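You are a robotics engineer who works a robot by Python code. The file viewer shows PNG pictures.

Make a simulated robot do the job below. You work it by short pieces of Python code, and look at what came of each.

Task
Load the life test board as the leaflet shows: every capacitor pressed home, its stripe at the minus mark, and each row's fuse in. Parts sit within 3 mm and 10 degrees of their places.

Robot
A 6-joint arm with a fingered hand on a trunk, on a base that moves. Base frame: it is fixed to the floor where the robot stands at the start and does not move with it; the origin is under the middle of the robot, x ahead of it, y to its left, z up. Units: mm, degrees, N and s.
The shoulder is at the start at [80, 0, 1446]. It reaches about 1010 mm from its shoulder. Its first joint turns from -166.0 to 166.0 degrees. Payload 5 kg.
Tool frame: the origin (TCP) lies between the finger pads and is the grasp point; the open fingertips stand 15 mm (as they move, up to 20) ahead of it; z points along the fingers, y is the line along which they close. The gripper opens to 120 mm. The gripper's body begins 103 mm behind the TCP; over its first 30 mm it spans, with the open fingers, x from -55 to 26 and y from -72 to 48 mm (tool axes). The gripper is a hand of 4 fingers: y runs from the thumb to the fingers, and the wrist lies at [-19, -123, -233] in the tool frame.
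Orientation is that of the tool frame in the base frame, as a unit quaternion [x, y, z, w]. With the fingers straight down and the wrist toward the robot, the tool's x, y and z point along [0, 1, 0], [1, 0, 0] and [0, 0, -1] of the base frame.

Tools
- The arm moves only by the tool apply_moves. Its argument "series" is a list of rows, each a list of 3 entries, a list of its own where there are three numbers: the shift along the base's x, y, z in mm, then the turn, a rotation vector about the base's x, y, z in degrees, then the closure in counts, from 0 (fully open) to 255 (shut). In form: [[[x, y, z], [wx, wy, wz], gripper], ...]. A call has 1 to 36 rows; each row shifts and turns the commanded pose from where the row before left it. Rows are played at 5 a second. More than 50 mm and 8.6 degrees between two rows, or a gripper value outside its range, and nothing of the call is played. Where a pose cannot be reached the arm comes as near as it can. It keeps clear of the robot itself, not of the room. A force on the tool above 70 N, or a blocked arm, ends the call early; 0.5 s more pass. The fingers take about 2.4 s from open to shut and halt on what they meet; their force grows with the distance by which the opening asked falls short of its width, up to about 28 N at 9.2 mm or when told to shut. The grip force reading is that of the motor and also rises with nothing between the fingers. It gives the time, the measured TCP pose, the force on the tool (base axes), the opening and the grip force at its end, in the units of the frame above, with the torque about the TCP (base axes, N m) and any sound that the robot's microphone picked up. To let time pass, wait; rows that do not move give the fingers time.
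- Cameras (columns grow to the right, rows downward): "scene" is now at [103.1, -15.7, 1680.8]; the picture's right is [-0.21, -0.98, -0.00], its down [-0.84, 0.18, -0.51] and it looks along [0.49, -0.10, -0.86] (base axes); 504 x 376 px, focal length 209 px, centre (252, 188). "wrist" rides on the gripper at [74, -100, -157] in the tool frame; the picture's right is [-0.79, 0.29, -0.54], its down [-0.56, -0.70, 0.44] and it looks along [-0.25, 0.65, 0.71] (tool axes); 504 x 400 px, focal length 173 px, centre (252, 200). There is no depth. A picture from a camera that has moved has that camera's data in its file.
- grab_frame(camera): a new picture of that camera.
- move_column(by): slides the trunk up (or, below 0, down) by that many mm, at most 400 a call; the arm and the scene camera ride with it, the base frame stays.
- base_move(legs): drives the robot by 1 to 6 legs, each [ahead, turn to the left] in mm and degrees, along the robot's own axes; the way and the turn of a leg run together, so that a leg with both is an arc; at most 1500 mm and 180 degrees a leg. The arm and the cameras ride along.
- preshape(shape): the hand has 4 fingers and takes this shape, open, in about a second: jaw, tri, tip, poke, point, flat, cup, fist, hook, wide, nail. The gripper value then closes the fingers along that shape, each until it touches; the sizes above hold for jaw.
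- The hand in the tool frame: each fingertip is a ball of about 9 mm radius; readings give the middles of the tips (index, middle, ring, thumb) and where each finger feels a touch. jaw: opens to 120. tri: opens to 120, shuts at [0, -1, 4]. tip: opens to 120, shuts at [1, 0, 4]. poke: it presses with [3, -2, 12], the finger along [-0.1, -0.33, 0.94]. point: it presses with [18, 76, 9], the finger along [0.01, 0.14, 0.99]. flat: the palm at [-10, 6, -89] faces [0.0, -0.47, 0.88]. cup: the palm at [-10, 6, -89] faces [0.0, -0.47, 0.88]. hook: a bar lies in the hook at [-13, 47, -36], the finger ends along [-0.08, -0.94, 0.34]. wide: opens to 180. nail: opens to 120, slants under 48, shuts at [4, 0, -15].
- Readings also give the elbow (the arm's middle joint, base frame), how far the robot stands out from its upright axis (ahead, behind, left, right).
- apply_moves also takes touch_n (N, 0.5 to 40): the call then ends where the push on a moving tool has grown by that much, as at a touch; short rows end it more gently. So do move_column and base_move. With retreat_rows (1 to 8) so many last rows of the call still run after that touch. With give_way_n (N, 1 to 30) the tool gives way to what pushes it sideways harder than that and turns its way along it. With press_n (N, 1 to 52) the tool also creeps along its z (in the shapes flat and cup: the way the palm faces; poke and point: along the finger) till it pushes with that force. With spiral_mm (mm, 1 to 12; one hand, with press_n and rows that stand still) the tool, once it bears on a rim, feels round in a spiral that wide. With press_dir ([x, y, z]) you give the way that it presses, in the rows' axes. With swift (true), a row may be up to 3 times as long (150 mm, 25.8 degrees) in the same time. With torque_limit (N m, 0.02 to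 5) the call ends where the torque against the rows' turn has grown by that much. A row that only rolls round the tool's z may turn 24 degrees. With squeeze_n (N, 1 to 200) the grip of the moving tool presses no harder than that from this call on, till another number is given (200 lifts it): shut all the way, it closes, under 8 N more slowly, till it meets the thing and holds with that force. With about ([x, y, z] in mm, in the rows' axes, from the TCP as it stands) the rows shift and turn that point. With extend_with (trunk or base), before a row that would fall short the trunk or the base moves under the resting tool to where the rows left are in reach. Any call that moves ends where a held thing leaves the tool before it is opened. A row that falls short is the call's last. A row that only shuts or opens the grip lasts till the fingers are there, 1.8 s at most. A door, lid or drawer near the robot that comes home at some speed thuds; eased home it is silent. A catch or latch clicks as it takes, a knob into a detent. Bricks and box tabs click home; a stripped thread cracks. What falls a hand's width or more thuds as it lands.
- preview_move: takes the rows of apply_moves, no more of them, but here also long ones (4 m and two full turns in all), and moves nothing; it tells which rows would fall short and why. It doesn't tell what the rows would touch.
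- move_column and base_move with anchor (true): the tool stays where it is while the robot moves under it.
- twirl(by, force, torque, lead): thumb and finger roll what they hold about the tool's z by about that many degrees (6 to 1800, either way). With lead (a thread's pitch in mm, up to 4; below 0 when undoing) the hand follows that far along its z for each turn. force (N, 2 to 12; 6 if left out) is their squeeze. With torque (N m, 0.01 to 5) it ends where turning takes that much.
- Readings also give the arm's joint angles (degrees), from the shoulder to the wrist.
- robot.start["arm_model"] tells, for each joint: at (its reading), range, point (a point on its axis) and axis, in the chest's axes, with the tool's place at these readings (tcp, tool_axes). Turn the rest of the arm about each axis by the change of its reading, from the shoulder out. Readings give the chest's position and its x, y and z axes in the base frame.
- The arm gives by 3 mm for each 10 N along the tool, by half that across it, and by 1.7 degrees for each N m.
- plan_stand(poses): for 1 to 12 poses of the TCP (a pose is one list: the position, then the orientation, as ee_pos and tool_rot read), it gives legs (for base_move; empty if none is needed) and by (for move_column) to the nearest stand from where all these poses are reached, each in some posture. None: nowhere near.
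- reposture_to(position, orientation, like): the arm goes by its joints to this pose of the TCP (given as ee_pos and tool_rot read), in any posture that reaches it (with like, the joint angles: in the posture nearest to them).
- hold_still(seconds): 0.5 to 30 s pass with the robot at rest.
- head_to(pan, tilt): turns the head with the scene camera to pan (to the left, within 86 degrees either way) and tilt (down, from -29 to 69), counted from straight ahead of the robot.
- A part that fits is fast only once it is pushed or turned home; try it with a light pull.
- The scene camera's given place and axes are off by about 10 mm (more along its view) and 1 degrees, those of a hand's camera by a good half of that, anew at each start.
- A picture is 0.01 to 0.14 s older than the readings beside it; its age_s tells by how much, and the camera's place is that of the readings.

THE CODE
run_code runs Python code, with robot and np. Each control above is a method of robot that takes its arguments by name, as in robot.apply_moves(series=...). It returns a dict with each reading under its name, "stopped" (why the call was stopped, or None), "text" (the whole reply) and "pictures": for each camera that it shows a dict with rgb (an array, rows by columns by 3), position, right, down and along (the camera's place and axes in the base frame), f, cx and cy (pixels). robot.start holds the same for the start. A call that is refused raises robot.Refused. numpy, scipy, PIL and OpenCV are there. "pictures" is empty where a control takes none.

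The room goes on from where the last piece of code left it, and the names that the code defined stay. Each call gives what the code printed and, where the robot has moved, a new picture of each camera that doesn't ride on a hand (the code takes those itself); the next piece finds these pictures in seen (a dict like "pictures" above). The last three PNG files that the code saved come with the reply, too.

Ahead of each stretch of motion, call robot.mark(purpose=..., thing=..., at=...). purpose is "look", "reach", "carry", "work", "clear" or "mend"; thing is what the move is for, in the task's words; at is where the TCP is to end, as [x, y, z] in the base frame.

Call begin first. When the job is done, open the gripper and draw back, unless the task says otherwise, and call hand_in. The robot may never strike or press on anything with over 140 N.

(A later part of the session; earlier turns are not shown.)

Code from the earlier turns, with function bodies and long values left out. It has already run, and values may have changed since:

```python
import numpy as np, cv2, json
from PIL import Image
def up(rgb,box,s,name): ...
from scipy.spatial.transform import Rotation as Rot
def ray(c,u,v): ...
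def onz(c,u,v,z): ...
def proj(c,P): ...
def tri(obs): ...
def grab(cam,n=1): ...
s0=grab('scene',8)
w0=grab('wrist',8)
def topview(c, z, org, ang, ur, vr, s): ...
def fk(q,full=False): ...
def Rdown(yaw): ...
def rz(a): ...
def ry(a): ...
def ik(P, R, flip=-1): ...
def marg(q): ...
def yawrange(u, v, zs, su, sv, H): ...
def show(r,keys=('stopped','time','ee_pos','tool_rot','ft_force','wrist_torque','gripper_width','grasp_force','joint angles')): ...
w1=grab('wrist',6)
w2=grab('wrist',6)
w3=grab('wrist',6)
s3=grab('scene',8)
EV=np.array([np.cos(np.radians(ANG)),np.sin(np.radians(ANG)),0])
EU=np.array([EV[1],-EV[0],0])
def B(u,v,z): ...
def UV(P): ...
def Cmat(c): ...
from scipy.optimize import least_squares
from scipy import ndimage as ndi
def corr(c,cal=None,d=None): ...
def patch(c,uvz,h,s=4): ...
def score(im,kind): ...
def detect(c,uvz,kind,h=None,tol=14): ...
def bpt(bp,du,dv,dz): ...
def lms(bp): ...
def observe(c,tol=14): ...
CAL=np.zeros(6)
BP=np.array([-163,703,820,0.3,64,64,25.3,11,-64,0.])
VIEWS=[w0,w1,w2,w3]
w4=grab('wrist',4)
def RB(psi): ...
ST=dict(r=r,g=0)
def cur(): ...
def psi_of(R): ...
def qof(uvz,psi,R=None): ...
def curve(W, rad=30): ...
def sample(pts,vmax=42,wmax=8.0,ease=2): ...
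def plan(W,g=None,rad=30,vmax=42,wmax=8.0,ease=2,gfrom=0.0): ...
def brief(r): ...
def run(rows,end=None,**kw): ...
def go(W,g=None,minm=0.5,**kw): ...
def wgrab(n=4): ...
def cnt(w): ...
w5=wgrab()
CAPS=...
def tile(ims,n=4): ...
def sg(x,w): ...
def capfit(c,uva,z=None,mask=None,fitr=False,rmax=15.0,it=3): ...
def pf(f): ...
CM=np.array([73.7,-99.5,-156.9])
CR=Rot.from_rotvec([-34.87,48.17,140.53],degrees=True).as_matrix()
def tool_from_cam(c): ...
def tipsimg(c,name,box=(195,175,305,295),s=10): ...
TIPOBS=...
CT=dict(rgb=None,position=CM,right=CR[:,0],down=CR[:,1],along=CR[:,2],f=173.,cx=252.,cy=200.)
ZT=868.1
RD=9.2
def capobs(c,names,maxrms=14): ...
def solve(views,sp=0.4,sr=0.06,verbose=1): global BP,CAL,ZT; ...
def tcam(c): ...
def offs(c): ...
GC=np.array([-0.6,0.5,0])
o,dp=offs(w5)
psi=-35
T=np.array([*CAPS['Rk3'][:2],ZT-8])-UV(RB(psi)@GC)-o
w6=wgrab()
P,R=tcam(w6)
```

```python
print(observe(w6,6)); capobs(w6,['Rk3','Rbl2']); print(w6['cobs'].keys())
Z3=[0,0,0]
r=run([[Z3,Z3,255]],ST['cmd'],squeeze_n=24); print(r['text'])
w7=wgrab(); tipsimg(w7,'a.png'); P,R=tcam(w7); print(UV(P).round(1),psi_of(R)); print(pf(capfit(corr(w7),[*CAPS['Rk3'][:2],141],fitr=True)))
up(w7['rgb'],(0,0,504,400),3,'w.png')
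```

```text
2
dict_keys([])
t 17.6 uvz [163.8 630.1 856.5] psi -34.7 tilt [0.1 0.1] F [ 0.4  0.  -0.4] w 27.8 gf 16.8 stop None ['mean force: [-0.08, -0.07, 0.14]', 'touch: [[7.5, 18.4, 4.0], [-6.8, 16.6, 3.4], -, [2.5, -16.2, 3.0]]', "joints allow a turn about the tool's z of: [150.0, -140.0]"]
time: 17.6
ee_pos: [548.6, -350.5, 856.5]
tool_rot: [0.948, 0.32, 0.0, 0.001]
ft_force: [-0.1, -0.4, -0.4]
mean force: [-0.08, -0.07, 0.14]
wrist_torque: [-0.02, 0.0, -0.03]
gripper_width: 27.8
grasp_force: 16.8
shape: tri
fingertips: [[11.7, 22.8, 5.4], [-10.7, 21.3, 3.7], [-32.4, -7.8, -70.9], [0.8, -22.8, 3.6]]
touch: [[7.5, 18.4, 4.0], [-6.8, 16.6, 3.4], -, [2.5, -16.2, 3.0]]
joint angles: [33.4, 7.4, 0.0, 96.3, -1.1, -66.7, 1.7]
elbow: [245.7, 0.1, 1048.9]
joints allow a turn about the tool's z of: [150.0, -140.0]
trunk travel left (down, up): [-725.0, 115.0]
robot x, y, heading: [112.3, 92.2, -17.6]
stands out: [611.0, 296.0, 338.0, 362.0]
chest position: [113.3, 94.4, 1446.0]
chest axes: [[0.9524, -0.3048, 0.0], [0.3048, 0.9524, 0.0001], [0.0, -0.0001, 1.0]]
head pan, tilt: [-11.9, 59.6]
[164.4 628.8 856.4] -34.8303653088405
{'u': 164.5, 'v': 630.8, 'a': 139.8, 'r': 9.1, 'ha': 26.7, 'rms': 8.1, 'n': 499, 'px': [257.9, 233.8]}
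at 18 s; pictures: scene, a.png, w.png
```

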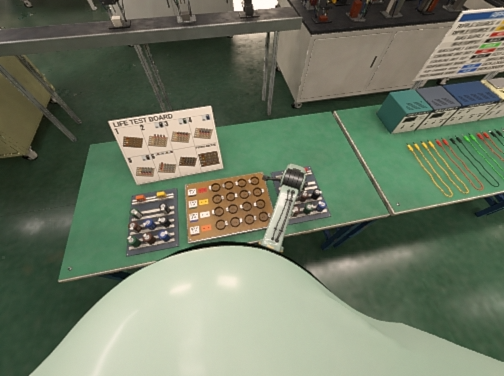

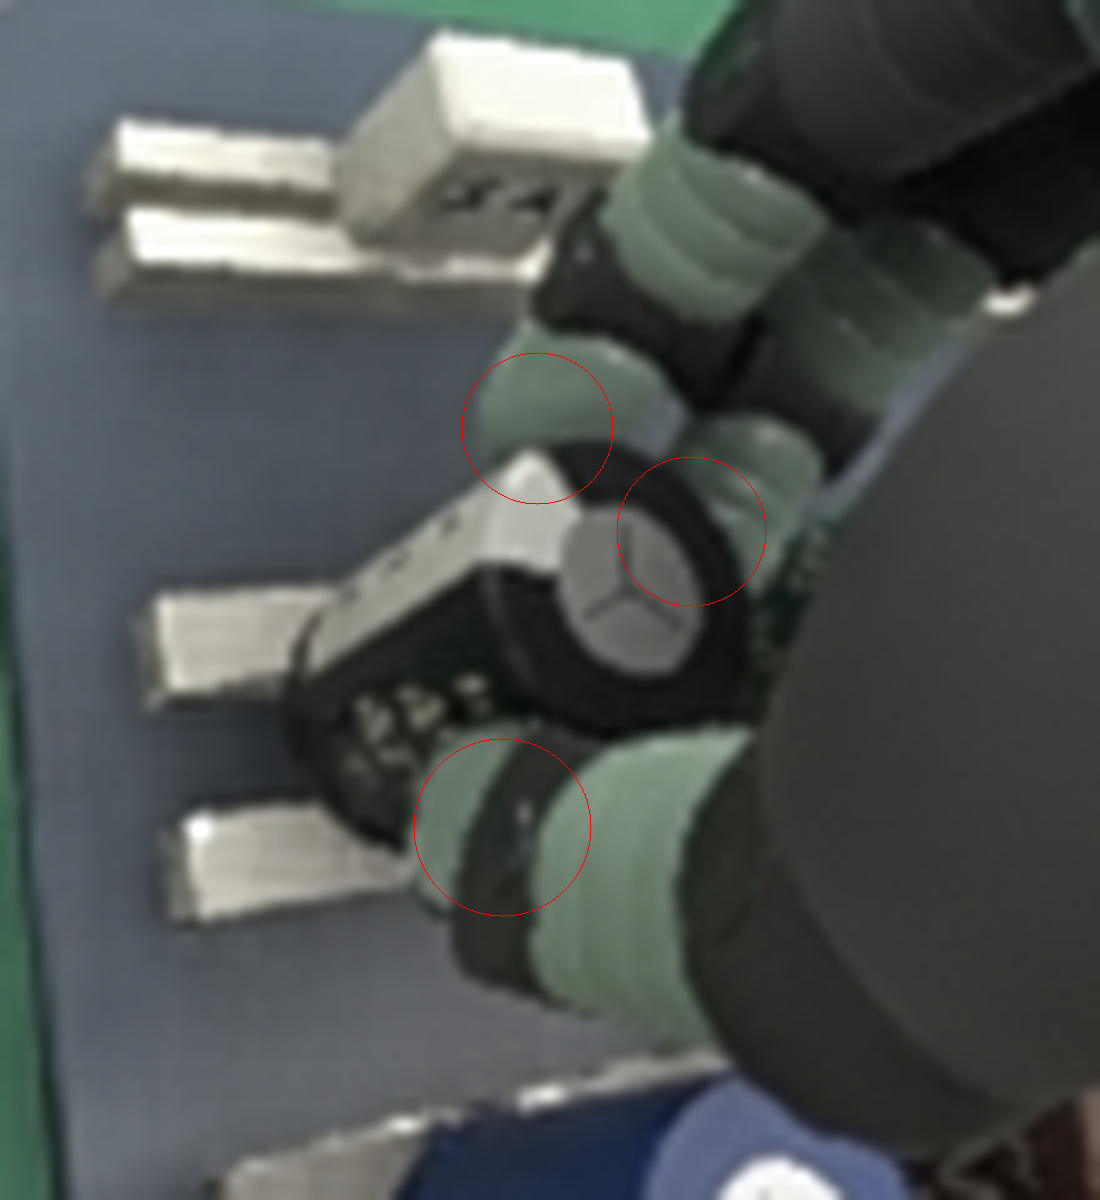

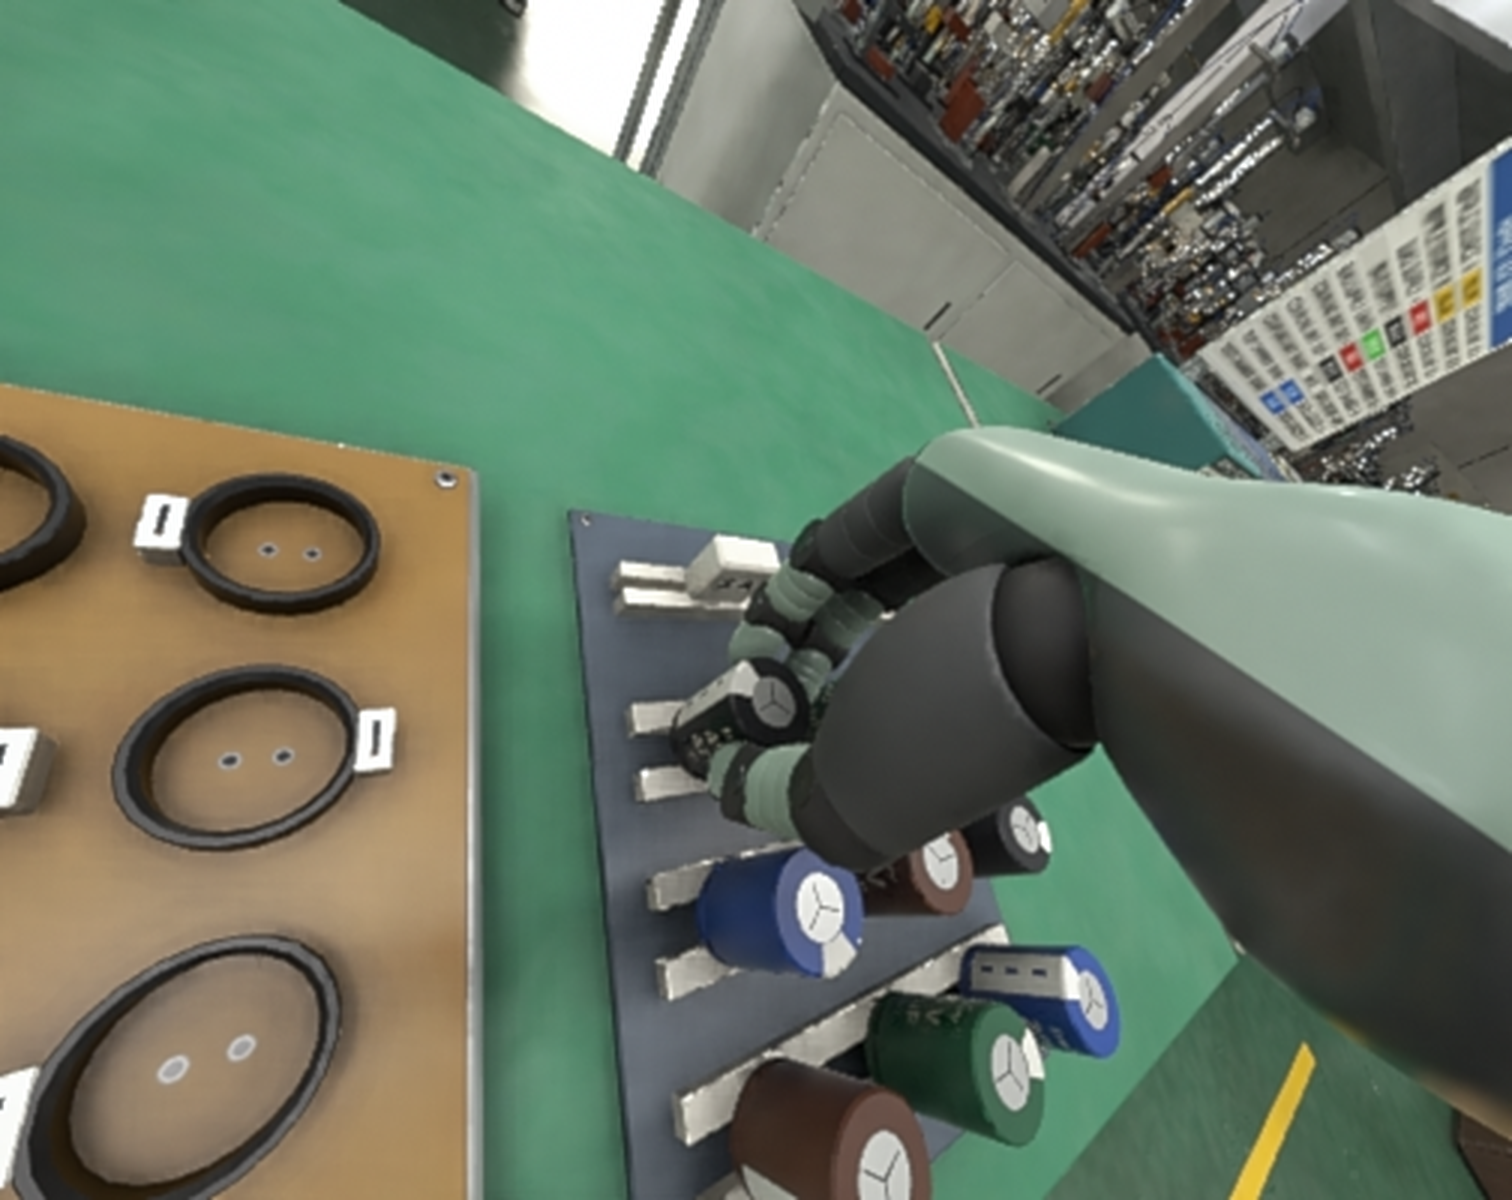

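```python
CR_=17.5; CL=50.
def frame(ax):
    ax=ax/np.linalg.norm(ax); e1=EU-ax*(EU@ax); e1/=np.linalg.norm(e1); return ax,e1,np.cross(ax,e1)
def cyl(c,top,bot,R=None):
    R=R or CR_
    ax,e1,e2=frame(top-bot); o=c['position']-top; o2=np.array([o@e1,o@e2]); a0=np.arctan2(o2[1],o2[0]); h=np.arccos(min(1,R/np.linalg.norm(o2)))
    def pt(base,a,r=R): a=np.asarray(a)[...,None]; return base+r*(np.cos(a)*e1+np.sin(a)*e2)
    return pt,a0,h
def drawcap(im,c,top,bot,ang,box,s,col=(255,0,0),R=None):
    pt,a0,h=cyl(c,top,bot,R)
    def pl(P): cv2.polylines(im,[np.round((proj(c,P)-box[:2])*s*8).astype(np.int32)],False,col,1,cv2.LINE_AA,3)
    pl(pt(top,np.linspace(0,2*np.pi,60)));pl(pt(top,np.linspace(0,2*np.pi,60),RD));pl(pt(bot,np.linspace(a0-h,a0+h,40)))
    for a in (a0-h,a0+h): pl(np.array([pt(top,a),pt(bot,a)]))
    for sgn in (-1,1):
        a=np.radians(ang+sgn*25); pl(np.array([pt(top,a,RD),pt(top,a)]))
        if np.cos(a-a0)>np.cos(h): pl(np.array([pt(top,a),pt(bot,a)]))
def crop(c,box,s): return np.array(Image.fromarray(c['rgb']).crop(box).resize(((box[2]-box[0])*s,(box[3]-box[1])*s),Image.BICUBIC))
solve(VIEWS+[w6],verbose=1)
box=(205,205,385,400);s=7
im=crop(w6,box,s); cc=corr(w6)
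for k in ('Rk3','Rbl2','Rbr1','Rgr1','Rbl1'):
    f=capfit(cc,CAPS[k]); print(k,pf(f),np.round(CAPS[k],1))
    if f: top=B(f['u'],f['v'],ZT); drawcap(im,cc,top,top-[0,0,CL],f['a'],box,s)
Image.fromarray(im).save('a.png')
im=crop(w5,box,s); cc=corr(w5)
for k in ('Rk3','Rbl2','Rbr1','Rgr1','Rbl1'):
    f=capfit(cc,CAPS[k]); top=B(f['u'],f['v'],ZT); drawcap(im,cc,top,top-[0,0,CL],f['a'],box,s)
Image.fromarray(im).save('b.png')
```

```text
BP [-157.62  702.25  825.01   -0.66   61.99   61.91   24.5    10.94  -61.77    0.05] sd [0.61 0.63 1.49 0.09] ZT 864.5
CAL [ 0.06 -0.58  8.59 -0.17 -0.01  0.73] sd [0.7  0.63 1.   0.08 0.08 0.07]
24 0.23 [-0.37 -0.18 -0.1   0.    0.08  0.  ]
9 0.07 [-0.15  0.23  0.09  0.01  0.02 -0.  ]
2 0.1 [ 0.31 -0.33  0.33 -0.02 -0.03 -0.01]
Rk3 {'u': 164.6, 'v': 629.6, 'a': 143.5, 'r': 9.2, 'ha': 22.0, 'rms': 15.4, 'n': 509, 'px': [258.2, 235.6]} [164.5 629.7 143. ]
Rbl2 {'u': 163.8, 'v': 567.6, 'a': -79.1, 'r': 9.2, 'ha': 22.0, 'rms': 29.9, 'n': 789, 'px': [273.7, 302.3]} [163.6 568.2 -82. ]
Rbr1 None [ 163.   506.3 -163. ]
Rgr1 {'u': 223.3, 'v': 504.9, 'a': -4.7, 'r': 9.2, 'ha': 22.0, 'rms': 12.7, 'n': 651, 'px': [337.0, 357.0]} [222.6 505.7  -2. ]
Rbl1 {'u': 283.5, 'v': 504.1, 'a': 137.2, 'r': 9.2, 'ha': 22.0, 'rms': 15.0, 'n': 372, 'px': [364.5, 333.2]} [282.8 504.9 135. ]
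at 18 s; pictures: a.png, b.png
```

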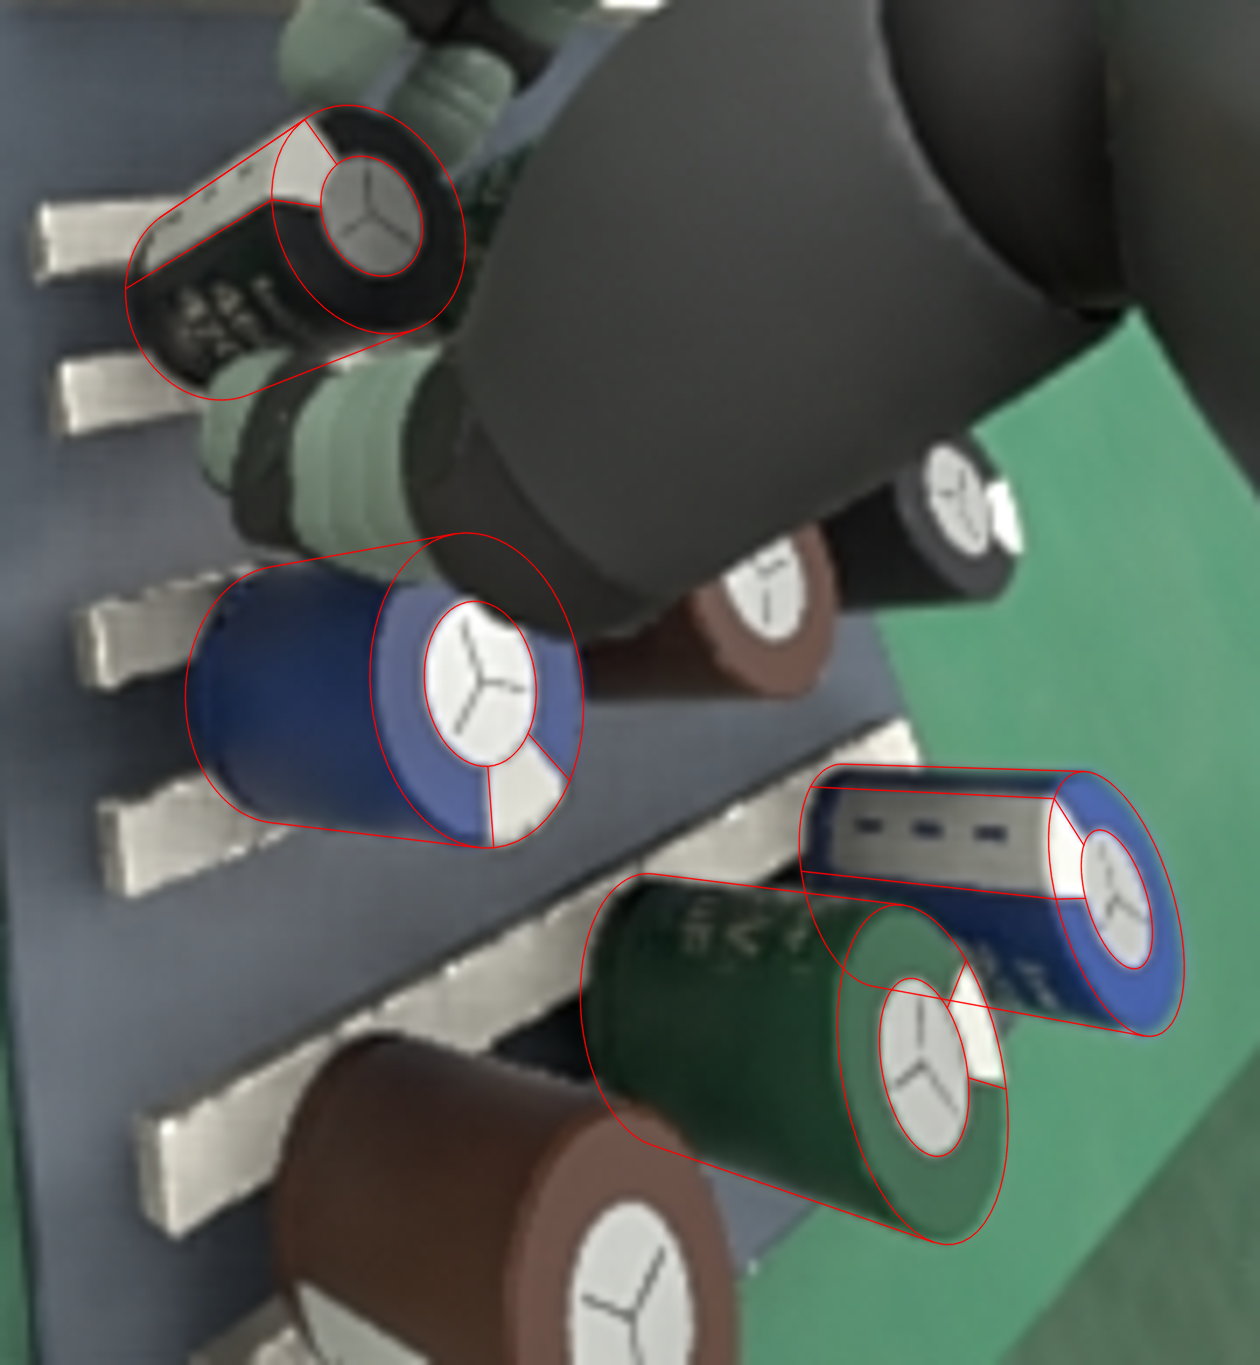

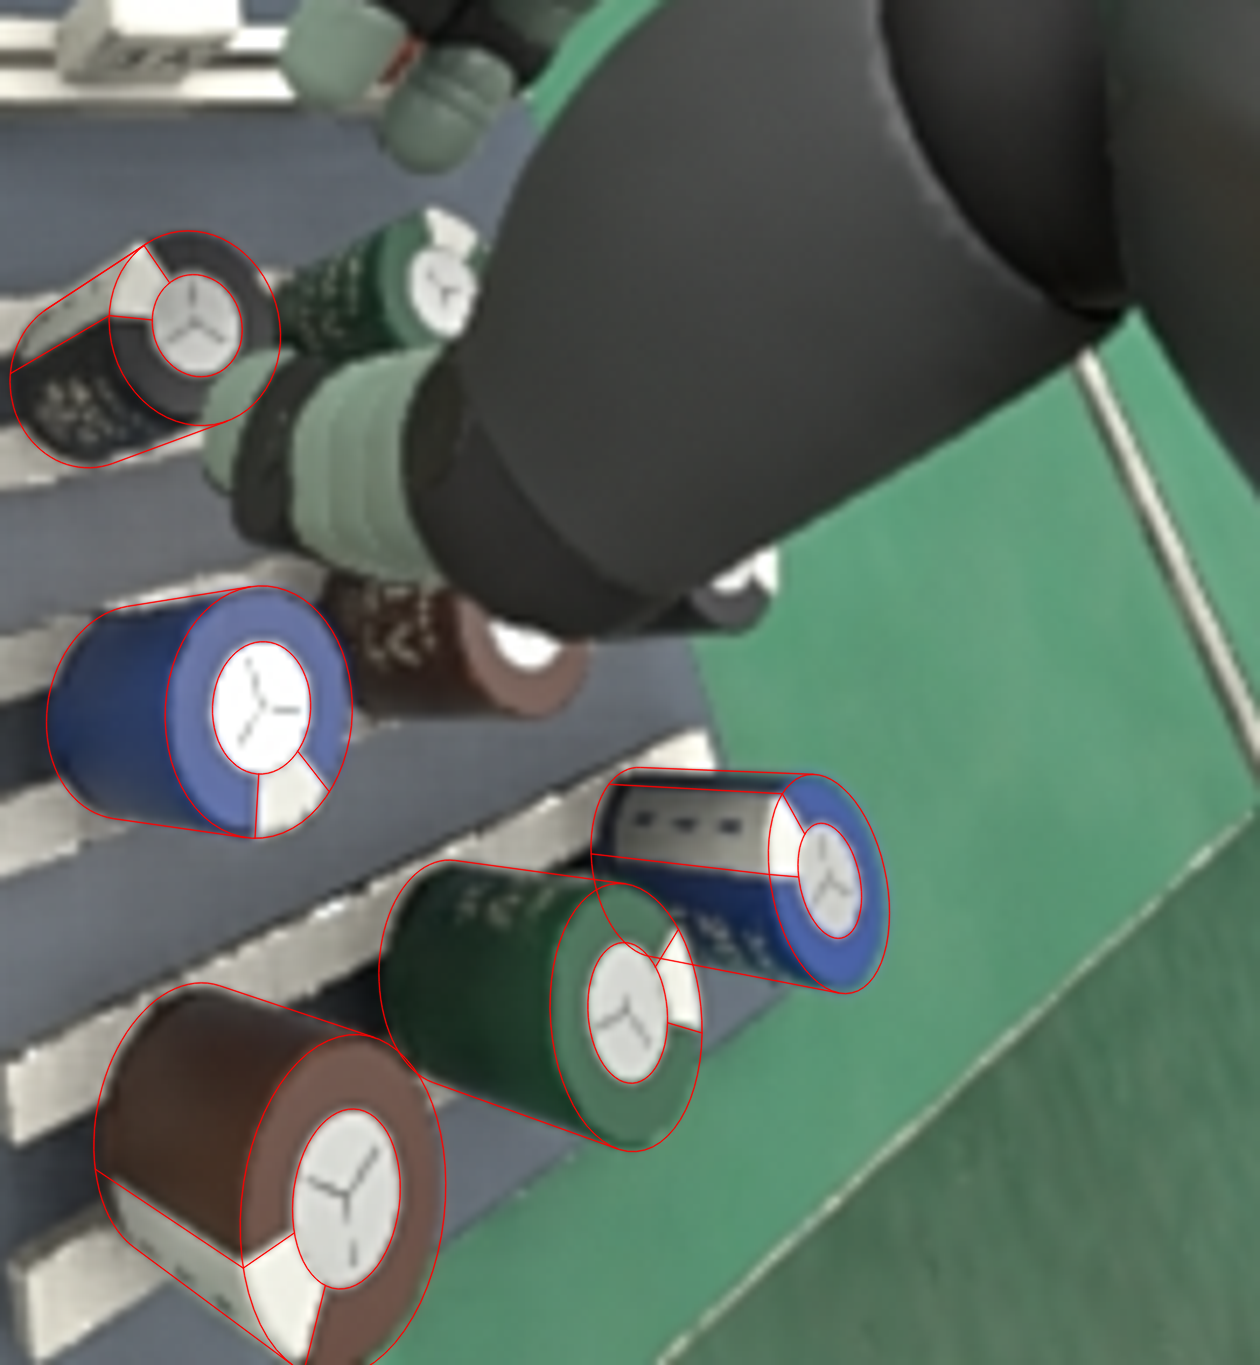

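```python
import inspect
ct=corr(CT,CAL,np.zeros(6))
def onx(p,x):
    o,d=ray(ct,*(np.array(p)/10+[195,175])); X=o+d*(x-o[0])/d[0]; return X.round(1),round((X-o)@ct['along']/173,2)
for p in [(567,385),(610,320),(655,270),(735,190),(830,100)]: print('index',onx(p,10.5))
for p in [(709,479),(765,420),(810,360),(890,270)]: print('middle',onx(p,-11.8))
for p in [(485,905),(560,935),(620,960),(780,965)]: print('thumb',onx(p,-.7))
print('touch',r['fingertips'])
# leaflet corners
c2=corr(w2);c3=corr(w3);c1=corr(w1);c0=corr(w0)
print('BR',UV(tri([(c1,748/3,685/3),(c3,573/3,303/3),(c0,888/5,331/5)])[0]))
print('BL',UV(onz(c1,681/3,364/3,804)))
print('TR',UV(tri([(s3,130+406/5,60+228/5),(s0,130+708/6,75+97/6),(c3,763/3,65/3)])[0]))
print('TL',UV(tri([(s3,108.5,121.5),(s0,130+165/6,75+68/6),(c1,915/3,221/3)])[0]))
```

```text
index (array([10.5, 30.5,  5. ]), np.float64(1.2))
index (array([10.5, 37.8, -0.9]), np.float64(1.21))
index (array([10.5, 41.4, -8.8]), np.float64(1.19))
index (array([ 10.5,  45.4, -23.1]), np.float64(1.14))
index (array([ 10.5,  48.7, -39. ]), np.float64(1.09))
middle (array([-11.8,  31. ,   5.6]), np.float64(1.24))
middle (array([-11.8,  35.8,  -4.1]), np.float64(1.22))
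middle (array([-11.8,  41.9, -10.9]), np.float64(1.21))
middle (array([-11.8,  49.3, -23.6]), np.float64(1.19))
thumb (array([ -0.7, -29.7,   5.3]), np.float64(0.99))
thumb (array([ -0.7, -35.8, -11.8]), np.float64(0.9))
thumb (array([ -0.7, -39.9, -23.5]), np.float64(0.84))
thumb (array([ -0.7, -43.9, -46.2]), np.float64(0.73))
touch [[11.7, 22.8, 5.4], [-10.7, 21.3, 3.7], [-32.4, -7.8, -70.9], [0.8, -22.8, 3.6]]
BR [-107.59284051  825.63464306  801.91990474]
BL [-527.67884166  811.30959124  804.        ]
TR [-129.6317966   996.69112293 1057.49333467]
TL [-571.40138221  988.51365735 1054.95953018]
at 18 s; pictures: none, as the robot has not moved
```

```python
import itertools
def capfit_default():
    pass
src_ha=26.
_old=capfit
def capfit(c,uva,z=None,mask=None,fitr=False,rmax=15.0,it=3):
    z=ZT if z is None else z
    x=np.array([uva[0],uva[1],uva[2],RD,26.5]);
    q0=proj(c,B(x[0],x[1],z))
    if not(8<q0[0]<496 and 8<q0[1]<392) or (B(x[0],x[1],z)-c['position'])@c['along']<30: return None
    ring=proj(c,np.array([B(x[0]+24*np.cos(a),x[1]+24*np.sin(a),z) for a in np.arange(0,6.3,.3)]))
    x0,y0=np.maximum(np.floor(ring.min(0)).astype(int)-1,0);x1,y1=np.minimum(np.ceil(ring.max(0)).astype(int)+1,[504,400])
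    S=3; X,Y=np.meshgrid(x0+(np.arange((x1-x0)*S)+.5)/S,y0+(np.arange((y1-y0)*S)+.5)/S)
    D=c['along']+((X-c['cx'])/c['f'])[...,None]*c['right']+((Y-c['cy'])/c['f'])[...,None]*c['down']
    P=c['position']+D*((z-c['position'][2])/D[...,2])[...,None]; U=P@EU;V=P@EV
    pw=np.hypot(np.gradient(U,axis=1),np.gradient(V,axis=1)).mean()*0.7
    img=c['rgb'][y0:y1,x0:x1].astype(float)
    def dn(a): return ndi.gaussian_filter(a,0.45*S)[1::S,1::S]
    def model(x):
        du,dv=U-x[0],V-x[1];r=np.hypot(du,dv);a=(np.degrees(np.arctan2(dv,du))-x[2]+180)%360-180
        disc=sg(x[3]-r,pw); wed=(1-disc)*sg(np.radians(x[4]-np.abs(a))*r,pw)
        return np.stack([dn(disc),dn(wed),dn(1-disc-wed)],-1),r[1::S,1::S]
    for k in range(it):
        _,r=model(x); m=r<rmax
        if mask is not None: m&=~mask[y0:y1,x0:x1]
        if m.sum()<15: return None
        I=img[m]
        def res(p):
            xx=x.copy(); xx[:len(p)]=p
            A=model(xx)[0][m]; co=np.linalg.lstsq(A,I,rcond=None)[0]
            return (A@co-I).mean(1)
        s=least_squares(res,x[:5 if fitr else 3],x_scale=[1,1,5,1,5][:5 if fitr else 3],loss='soft_l1',f_scale=10)
        x[:len(s.x)]=s.x
    return dict(u=x[0],v=x[1],a=(x[2]+180)%360-180,r=x[3],ha=x[4],rms=np.sqrt((s.fun**2).mean()),n=int(m.sum()),px=proj(c,B(x[0],x[1],z)))
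for k in CAPS:
    if k[0]=='L':
        f=capfit(corr(w1),[CAPS[k][0]+2,CAPS[k][1],CAPS[k][2]]); print(k,pf(f)); CAPS[k]=[f['u'],f['v'],f['a']]
    else:
        f=capfit(corr(w3),CAPS[k]); print(k,pf(f)); CAPS[k][2]=f['a']
def sock(i,j): return bpt(BP,j*BP[4],-i*BP[5],0)
def chain(L,n=4):
    L=np.array(L,float); return np.vstack([a+(b-a)*t for a,b in zip(L[:-1],L[1:]) for t in np.arange(n)/n]+[L[-1]])
SPH=np.vstack([chain([(10.5,27.5,5,8),(10.5,34.8,-1,9),(10.5,38.5,-9,11),(10.5,42.5,-23,11)]),chain([(-11.8,27.5,5,8),(-11.8,33,-4,9),(-11.8,39,-11,11),(-11.8,46.5,-23.6,11)]),chain([(-.7,-28.5,4,9),(-.7,-34,-11.8,12),(-.7,-38,-23.5,13)])])
PS=np.arange(-180,180,2.)
def clear(p,others):
    # others: (u,v,radius,top relative to own top)
    c,s=np.cos(np.radians(PS))[:,None],np.sin(np.radians(PS))[:,None]
    su=p[0]-SPH[:,0]*c-SPH[:,1]*s; sv=p[1]-SPH[:,0]*s+SPH[:,1]*c; sz=-5-SPH[:,2]
    best=np.full(len(PS),20.)
    for o in others:
        if np.hypot(o[0]-p[0],o[1]-p[1])>100: continue
        dr=np.hypot(su-o[0],sv-o[1])-o[2]; dz=np.maximum(sz-o[3],0)
        best=np.minimum(best,(np.hypot(np.maximum(dr,0),dz)-SPH[:,3]).min(1))
    return best
_rc={}
def reachm(p,zs):
    key=(round(p[0]),round(p[1]),zs)
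    if key not in _rc: _rc[key]=np.array([min(marg(qof([p[0],p[1],z],a)) for z in zs) for a in PS])
    return _rc[key]
FUSES=dict(red=[269,702],white=[179,703],yellow=[-398,706],orange=[-490,706])
def wrap(a): return (a+180)%360-180
def best_move(k,s,intray,onboard,prevpsi):
    p=CAPS[k];q=sock(*s);tgt=(0 if s[0]%2 else 180)+BP[3]
    c1=clear(p,[(*CAPS[o][:2],17.5,0) for o in intray if o!=k]+[(f[0]+d,f[1],9,-12) for f in FUSES.values() for d in(-8,8)]); c2=clear(q,[(*sock(*o)[:2],17.5,0) for o in onboard])
    m1=reachm(p,(858,935));m2=reachm(q,(868,940)); out=None
    for D in (wrap(tgt-p[2]),wrap(tgt-p[2])-360*np.sign(wrap(tgt-p[2]))):
        ps2=PS+D; ok=np.abs(ps2)<178; cc2=np.interp(ps2,PS,c2);mm2=np.interp(ps2,PS,m2)
        cost=6*np.maximum(6-c1,0)**2+4*np.maximum(6-cc2,0)**2+30*np.maximum(4-m1,0)**2+30*np.maximum(4-mm2,0)**2+1e6*~ok+0.3*np.abs(PS-prevpsi)+0.3*abs(D)+0.1*np.hypot(p[0]-q[0],p[1]-q[1])
        i=cost.argmin()
        if out is None or cost[i]<out[0]: out=(cost[i],k,s,PS[i],round(ps2[i]),round(c1[i],1),round(cc2[i],1),round(m1[i],1),round(mm2[i],1))
    return out
COL=['k','gr','bl','br']
def planrow(i,intray,onboard,prevpsi,prevpos,first=None):
    ks=[k for k in intray if k[1:-1]==COL[i]]; ss=[(i,j) for j in range(4) if (i,j) not in onboard]; best=None; memo={}
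    def rec(ks,ss,it,ob,pp,pos):
        if not ks: return 0,[]
        key=(tuple(ks),tuple(ss),pp,tuple(np.round(pos[:2])))
        if key in memo: return memo[key]
        b=None
        for k in ks:
            for s in ss:
                m=best_move(k,s,it,ob,pp); c=m[0]+0.1*np.hypot(CAPS[k][0]-pos[0],CAPS[k][1]-pos[1])
                c2,l=rec([x for x in ks if x!=k],[x for x in ss if x!=s],[x for x in it if x!=k],ob+[s],m[4],sock(*s))
                if b is None or c+c2<b[0]: b=(c+c2,[m]+l)
        memo[key]=b; return b
    return rec(ks,ss,list(intray),list(onboard),prevpsi,prevpos)
it=[k for k in CAPS if k!='Rk3']
for j in range(4):
    b=planrow(0,it,[(0,j)],5,sock(0,j)); print(j,round(b[0]),[tuple(x if isinstance(x,(str,tuple)) else float(x) for x in m[1:]) for m in b[1]])
it=[k for k in CAPS if k[1]!='k']; ob=[(0,j) for j in range(4)];pp=0;pos=sock(0,0)
for i in (1,2,3):
    b=planrow(i,it,ob,pp,pos); print(round(b[0]))
    for m in b[1]: print('  ',tuple(x if isinstance(x,(str,tuple)) else float(x) for x in m[1:])); it.remove(m[1]); ob.append(m[2]); pp=m[4]; pos=sock(*m[2])
```

```text
Rk3 {'u': 164.3, 'v': 629.7, 'a': 140.6, 'r': 9.2, 'ha': 26.5, 'rms': 10.0, 'n': 96, 'px': [206.8, 171.1]}
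Rgr3 {'u': 224.2, 'v': 629.4, 'a': 62.5, 'r': 9.2, 'ha': 26.5, 'rms': 6.7, 'n': 94, 'px': [222.8, 190.2]}
Rbl2 {'u': 163.4, 'v': 568.6, 'a': -82.8, 'r': 9.2, 'ha': 26.5, 'rms': 10.8, 'n': 130, 'px': [186.1, 180.6]}
Rbr2 {'u': 223.4, 'v': 567.5, 'a': 64.2, 'r': 9.2, 'ha': 26.5, 'rms': 7.7, 'n': 129, 'px': [203.7, 202.0]}
Rk2 {'u': 283.3, 'v': 567.0, 'a': -23.3, 'r': 9.2, 'ha': 26.5, 'rms': 13.7, 'n': 131, 'px': [221.4, 223.3]}
Rbr1 {'u': 162.9, 'v': 506.4, 'a': -158.4, 'r': 9.2, 'ha': 26.5, 'rms': 10.7, 'n': 191, 'px': [159.6, 192.9]}
Rgr1 {'u': 222.6, 'v': 505.6, 'a': -1.7, 'r': 9.2, 'ha': 26.5, 'rms': 7.5, 'n': 190, 'px': [179.5, 217.0]}
Rbl1 {'u': 282.8, 'v': 504.8, 'a': 134.8, 'r': 9.2, 'ha': 26.5, 'rms': 10.8, 'n': 187, 'px': [199.6, 241.3]}
Lgr3 {'u': -505.2, 'v': 638.0, 'a': -43.3, 'r': 9.2, 'ha': 26.5, 'rms': 7.9, 'n': 54, 'px': [183.0, 89.9]}
Lk3 {'u': -385.2, 'v': 636.6, 'a': -100.1, 'r': 9.2, 'ha': 26.5, 'rms': 12.3, 'n': 75, 'px': [183.1, 118.3]}
Lbr2 {'u': -505.7, 'v': 575.8, 'a': -102.3, 'r': 9.2, 'ha': 26.5, 'rms': 7.7, 'n': 68, 'px': [158.9, 79.5]}
Lbl2 {'u': -445.8, 'v': 575.0, 'a': -158.3, 'r': 9.2, 'ha': 26.5, 'rms': 7.7, 'n': 79, 'px': [157.6, 93.3]}
Lk2 {'u': -386.0, 'v': 574.1, 'a': 170.0, 'r': 9.2, 'ha': 26.5, 'rms': 10.1, 'n': 98, 'px': [156.0, 108.8]}
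Lgr1 {'u': -506.8, 'v': 513.5, 'a': 124.0, 'r': 9.2, 'ha': 26.5, 'rms': 5.9, 'n': 84, 'px': [131.0, 67.2]}
Lbr1 {'u': -447.7, 'v': 513.2, 'a': -59.6, 'r': 9.2, 'ha': 26.5, 'rms': 45.4, 'n': 100, 'px': [128.1, 81.4]}
Lbl1 {'u': -387.4, 'v': 512.1, 'a': 20.4, 'r': 9.2, 'ha': 26.5, 'rms': 7.2, 'n': 123, 'px': [124.3, 97.6]}
0 329 [('Lk3', (0, 1), 22.0, -59.0, 6.1, 10.0, 35.0, 17.9), ('Rk2', (0, 3), -122.0, 81.0, 7.0, 20.0, 10.5, 4.3), ('Lk2', (0, 2), 34.0, 43.0, 10.7, 6.4, 30.4, 20.4)]
1 331 [('Rk2', (0, 3), -122.0, 81.0, 7.0, 20.0, 10.5, 4.3), ('Lk3', (0, 0), 80.0, -1.0, 20.0, 20.0, 21.2, 34.4), ('Lk2', (0, 2), 22.0, 31.0, 5.9, 14.3, 30.0, 25.2)]
2 336 [('Lk3', (0, 3), 22.0, -59.0, 6.1, 10.0, 35.0, 24.9), ('Rk2', (0, 0), -120.0, 83.0, 6.0, 20.0, 11.4, 9.0), ('Lk2', (0, 1), 34.0, 43.0, 10.7, 6.4, 30.4, 22.6)]
3 318 [('Rk2', (0, 1), -120.0, 83.0, 6.0, 20.0, 11.4, 6.3), ('Lk3', (0, 0), 82.0, 1.0, 20.0, 20.0, 20.4, 34.4), ('Lk2', (0, 2), 22.0, 31.0, 5.9, 14.3, 30.0, 25.2)]
388
   ('Lgr3', (1, 0), 22.0, 65.0, 5.8, 18.2, 37.2, 12.6)
   ('Lgr1', (1, 1), 58.0, -67.0, 6.3, 6.2, 33.3, 10.5)
   ('Rgr3', (1, 3), -32.0, -95.0, 8.2, 20.0, 37.2, 4.4)
   ('Rgr1', (1, 2), -44.0, -43.0, 4.5, 4.0, 30.5, 26.0)
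1119
   ('Rbl2', (2, 0), 34.0, -64.0, 11.1, 17.8, 10.6, 4.9)
   ('Lbl2', (2, 1), -44.0, -66.0, 13.9, 6.4, 4.4, 8.3)
   ('Lbl1', (2, 3), 114.0, -87.0, -4.3, 20.0, 2.9, 6.7)
   ('Rbl1', (2, 2), -90.0, -45.0, 20.0, 4.8, 25.2, 22.4)
402
   ('Rbr2', (3, 3), -26.0, -91.0, 20.0, 20.0, 33.4, 3.9)
   ('Rbr1', (3, 2), -106.0, 52.0, 20.0, 9.7, 8.1, 4.3)
   ('Lbr1', (3, 1), 2.0, 61.0, 20.0, 7.1, 22.9, 4.2)
   ('Lbr2', (3, 0), -38.0, 64.0, 20.0, 5.9, 7.9, 8.0)
at 18 s; pictures: none, as the robot has not moved
```

```python
CAPS['Lbr1']=[-447,513,131]; f=capfit(corr(w1),CAPS['Lbr1']); print(pf(f)); CAPS['Lbr1']=[f['u'],f['v'],f['a']]
q=sock(0,3); f=capfit(corr(w7),CAPS['Rk3']); psi2=-35+wrap(180+BP[3]-f['a']); print(q,psi2)
T=q+[0,0,64]-UV(RB(psi2)@np.array([1.5,1.5,0]))-[0,0.8,0]
robot.mark(purpose='carry',thing='black capacitor',at=B(T[0],T[1],867).round().tolist())
p=UV(ST['cmd'][0])
r=go([[p[0],p[1],905,-35],[T[0],T[1],905,psi2],[*T,psi2]],rad=25,vmax=35)
w8=wgrab(); up(w8['rgb'],(0,0,504,400),3,'w.png'); print(r['text'])
print(observe(w8,6)); VIEWS+=[w6,w8]; solve(VIEWS)
tipsimg(w8,'a.png')
```

```text
{'u': -446.8, 'v': 512.4, 'a': 132.3, 'r': 9.2, 'ha': 26.5, 'rms': 9.2, 'n': 99, 'px': [127.6, 81.4]}
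[ 28.34419787 700.11485324 825.01123382] 4.607629694710198
t 19.9 uvz [ 30.  699.2 888.5] psi 4.6 tilt [-0.1  0.1] F [-0.1  0.8  0.1] w 25.6 gf 23.8 stop None ['touch: [[9.8, 17.9, 4.2], [-8.3, 16.2, 4.5], -, [0.8, -14.6, 3.1]]', "joints allow a turn about the tool's z of: [140.0, -120.0]"]
time: 19.9
ee_pos: [655.7, -244.6, 888.5]
tool_rot: [0.785, 0.62, 0.001, 0.0]
ft_force: [0.8, -0.2, 0.1]
wrist_torque: [0.01, -0.03, 0.02]
gripper_width: 25.6
grasp_force: 23.8
shape: tri
fingertips: [[11.7, 22.8, 5.4], [-11.2, 20.8, 3.8], [-32.6, -5.0, -78.2], [0.1, -21.9, 3.5]]
touch: [[9.8, 17.9, 4.2], [-8.3, 16.2, 4.5], -, [0.8, -14.6, 3.1]]
joint angles: [23.8, 12.1, 0.0, 95.6, 17.0, -74.7, -27.8]
elbow: [281.6, -10.8, 1057.0]
joints allow a turn about the tool's z of: [140.0, -120.0]
trunk travel left (down, up): [-725.0, 115.0]
robot x, y, heading: [112.3, 92.2, -17.6]
stands out: [690.0, 296.0, 338.0, 338.0]
chest position: [113.2, 94.4, 1446.0]
chest axes: [[0.9524, -0.3048, 0.0], [0.3048, 0.9524, 0.0001], [0.0, -0.0001, 1.0]]
head pan, tilt: [-11.9, 59.6]
11
BP [-157.38  701.92  825.43   -0.63   61.91   61.84   24.48   10.95  -61.81    0.07] sd [0.53 0.57 1.4  0.08] ZT 864.8
CAL [-0.04 -0.64  8.53 -0.16  0.    0.71] sd [0.69 0.62 0.99 0.07 0.08 0.07]
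9 0.07 [-0.28  0.25  0.17  0.01  0.03 -0.  ]
2 0.14 [ 0.21 -0.33  0.4  -0.02 -0.03 -0.  ]
11 0.09 [ 0.31  0.06 -0.25 -0.01 -0.01 -0.01]
at 20 s; pictures: scene, w.png, a.png
```

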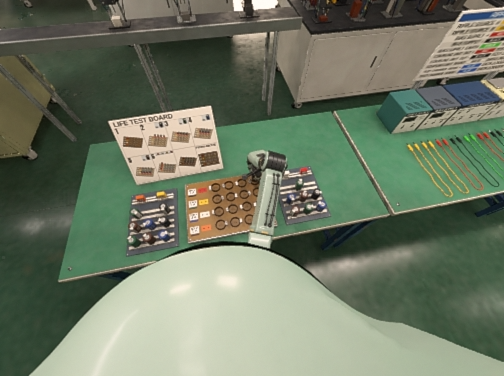

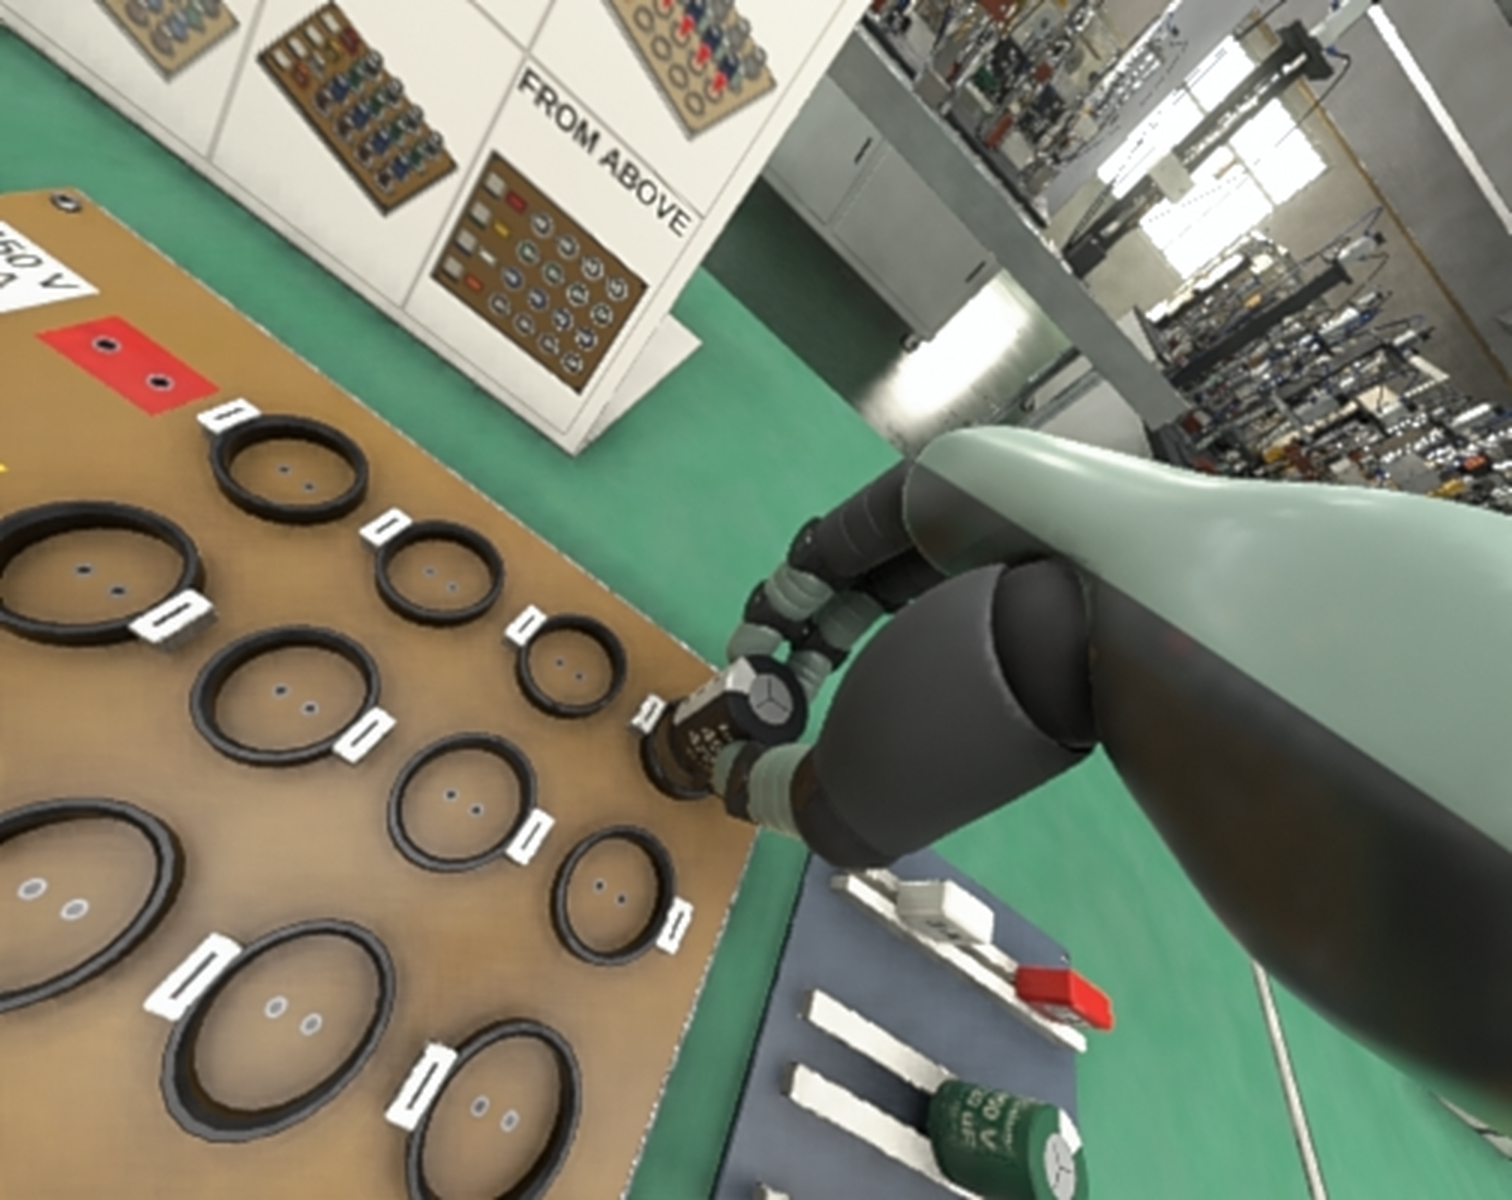

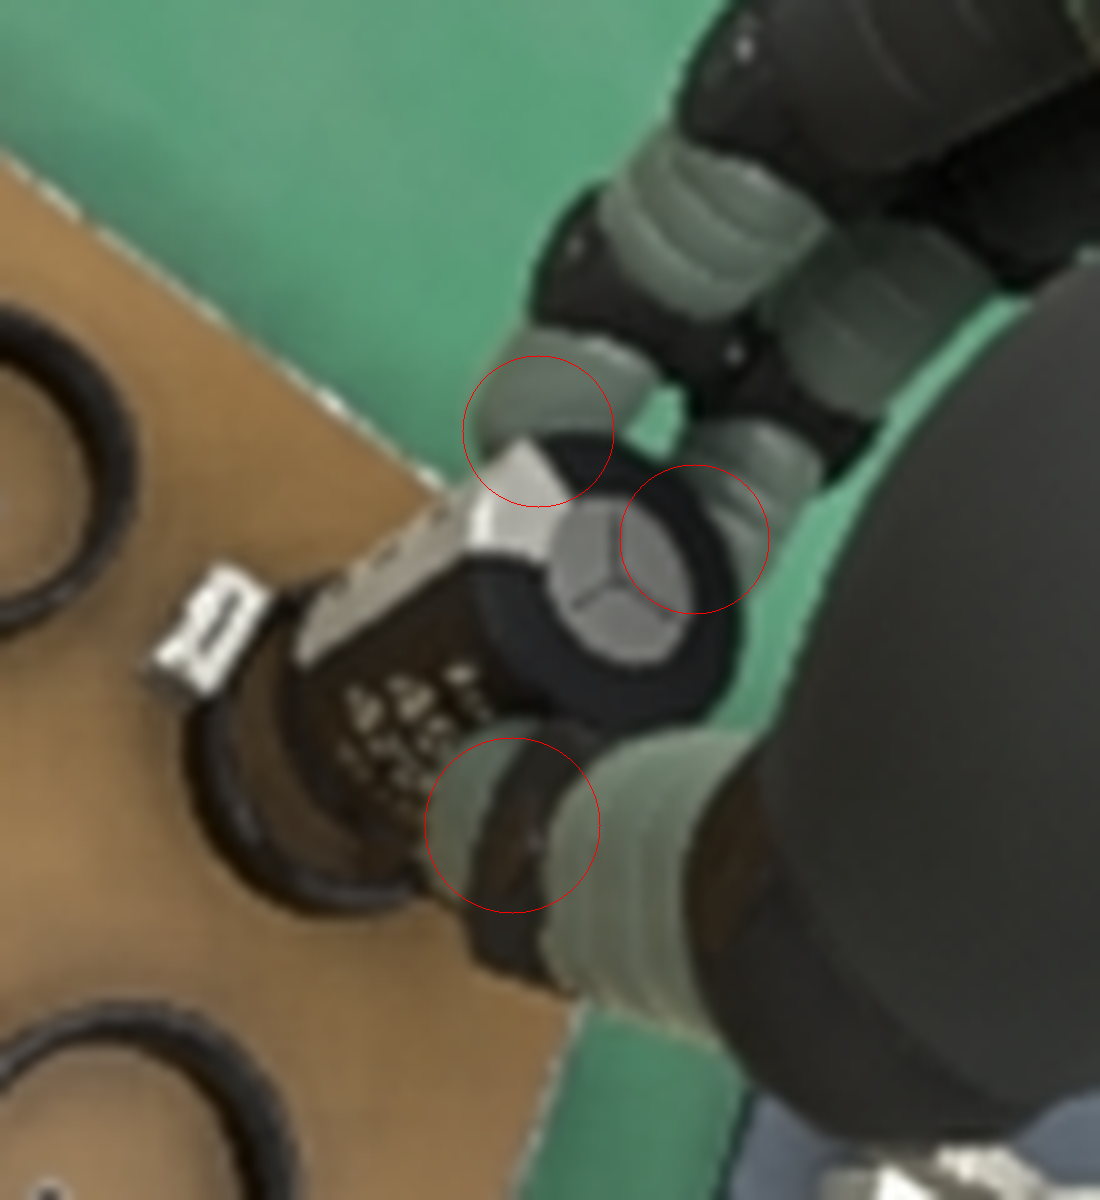

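```python
def edgepts(c,top,bot,L):
    pt,a0,h=cyl(c,top,bot,17.4); ax=(top-bot)/np.linalg.norm(top-bot); b=top-ax*L
    A=np.linspace(a0-h,a0+h,25); P=[pt(b,A)]; N=[proj(c,pt(b,A,18.4))-proj(c,pt(b,A))]
    tg=proj(c,pt(b,A+.01))-proj(c,pt(b,A-.01)); n=np.stack([tg[:,1],-tg[:,0]],1); N[0]=n*np.sign((n*N[0]).sum(1))[:,None]
    for a in (a0-h,a0+h):
        t=np.linspace(.08,.85,12)[:,None]; X=pt(top,a)*(1-t)+pt(b,a)*t; d=proj(c,X[-1])-proj(c,X[0]); n=np.array([d[1],-d[0]]); n*=np.sign(n@(proj(c,X[0])-proj(c,top)))
        P.append(X);N.append(np.tile(n,(12,1)))
    N=np.vstack(N); return proj(c,np.vstack(P)),N/np.linalg.norm(N,axis=1)[:,None]
THUMB=np.array([(395,800),(440,735),(500,700),(600,715),(750,715),(820,560),(1100,240),(1100,1200),(400,1200)])/10+[195,175]
INDEX=np.array([(440,480),(455,400),(540,290),(700,300),(700,450),(520,450),(465,500)])/10+[195,175]
def inpoly(poly,Q): return np.array([cv2.pointPolygonTest(poly.astype(np.float32),(float(x),float(y)),False)>=0 for x,y in Q])
def held(c,ztop,ang0,name='a.png',LE=49.0,prior=None):
    cc=corr(c); P,R=tcam(c); t0=P+R@np.array([1,2,ztop]); u=UV(t0)
    mask=np.zeros((400,504),np.uint8); cv2.fillPoly(mask,[np.round(THUMB).astype(np.int32)],1)
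    f=capfit(cc,[u[0],u[1],ang0],z=u[2],mask=mask>0); top=B(f['u'],f['v'],u[2]); x=np.zeros(2)
    img=ndi.gaussian_filter(c['rgb'].astype(float),(0.4,0.4,0)); img=np.log(img+25)
    bt=lambda x: top+R@np.array([x[0],x[1],CL])
    for w in (2.5,1.8,1.5):
        Q,N=edgepts(cc,top,bt(x),LE); ok=~inpoly(THUMB,Q)&~inpoly(INDEX,Q); t=np.arange(-w,w+.01,.1); E=[];Wt=[]
        for q,n in zip(Q,N):
            tg=np.array([-n[1],n[0]]); pr=lambda tt: np.mean([np.stack([ndi.map_coordinates(img[...,k],[q[1]+n[1]*tt+tg[1]*e-.5,q[0]+n[0]*tt+tg[0]*e-.5],order=1) for k in range(3)],1) for e in(-.7,0,.7)],0)
            g=np.linalg.norm(pr(t+.6)-pr(t-.6),axis=1); i=g.argmax(); gg=np.maximum(g-.6*g[i],0); E.append(q+n*(gg@t)/gg.sum()); Wt.append(min(1,g[i]/.4) if 0<i<len(t)-1 else 0)
        E=np.array(E);Wt=np.array(Wt)*ok
        def res(x): Q,N=edgepts(cc,top,bt(x),LE); return np.concatenate([((Q-E)*N).sum(1)*Wt/.4,x/3])
        s=least_squares(res,x,loss='cauchy'); x=s.x
    bot=bt(x); box=(205,205,285,275); im=crop(c,box,14); drawcap(im,cc,top,bot,f['a'],box,14)
    for e,w in zip(E,Wt):
        if w>0: cv2.circle(im,tuple(int(a) for a in (e-box[:2])*14),2+int(2*w),(0,255,255),-1)
    Image.fromarray(im).save(name)
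    H=dict(top=R.T@(top-P),bot=R.T@(bot-P),ang=f['a'],rel=wrap(f['a']-psi_of(R)),topw=UV(top),botw=UV(bot),rms=f['rms'],sd=np.sqrt(np.diag(np.linalg.inv(s.jac.T@s.jac))))
    print({k:np.round(v,1).tolist() for k,v in H.items()}); return H
def touchc(r):
    T=np.array([t for t in r['touch'] if isinstance(t,(list,tuple)) and len(t)==3],float)
    s=least_squares(lambda x: np.hypot(T[:,0]-x[0],T[:,1]-x[1])-17.2,[0,0]); return s.x.round(1),T[:,2].mean().round(1)
print(r['touch']); print(touchc(r))
H6=held(w6,tcam(w6)[0][2]-ZT,141,'b.png')
H=held(w8,-8.3,180); print(sock(0,3))
```

```text
[[9.8, 17.9, 4.2], [-8.3, 16.2, 4.5], None, [0.8, -14.6, 3.1]]
(array([2.1, 2.5]), np.float64(3.9))
{'top': [0.4, 0.2, -8.3], 'bot': [0.6, 1.4, 41.7], 'ang': 140.8, 'rel': 175.6, 'topw': [164.3, 629.6, 864.8], 'botw': [164.9, 630.6, 814.8], 'rms': 8.5, 'sd': [0.3, 0.2]}
{'top': [2.7, 2.2, -8.3], 'bot': [1.9, 1.7, 41.7], 'ang': 178.3, 'rel': 173.7, 'topw': [26.7, 700.2, 896.9], 'botw': [27.6, 699.7, 846.9], 'rms': 7.5, 'sd': [0.2, 0.3]}
[ 28.34565575 699.87265029 825.43113114]
at 20 s; pictures: b.png, a.png
```

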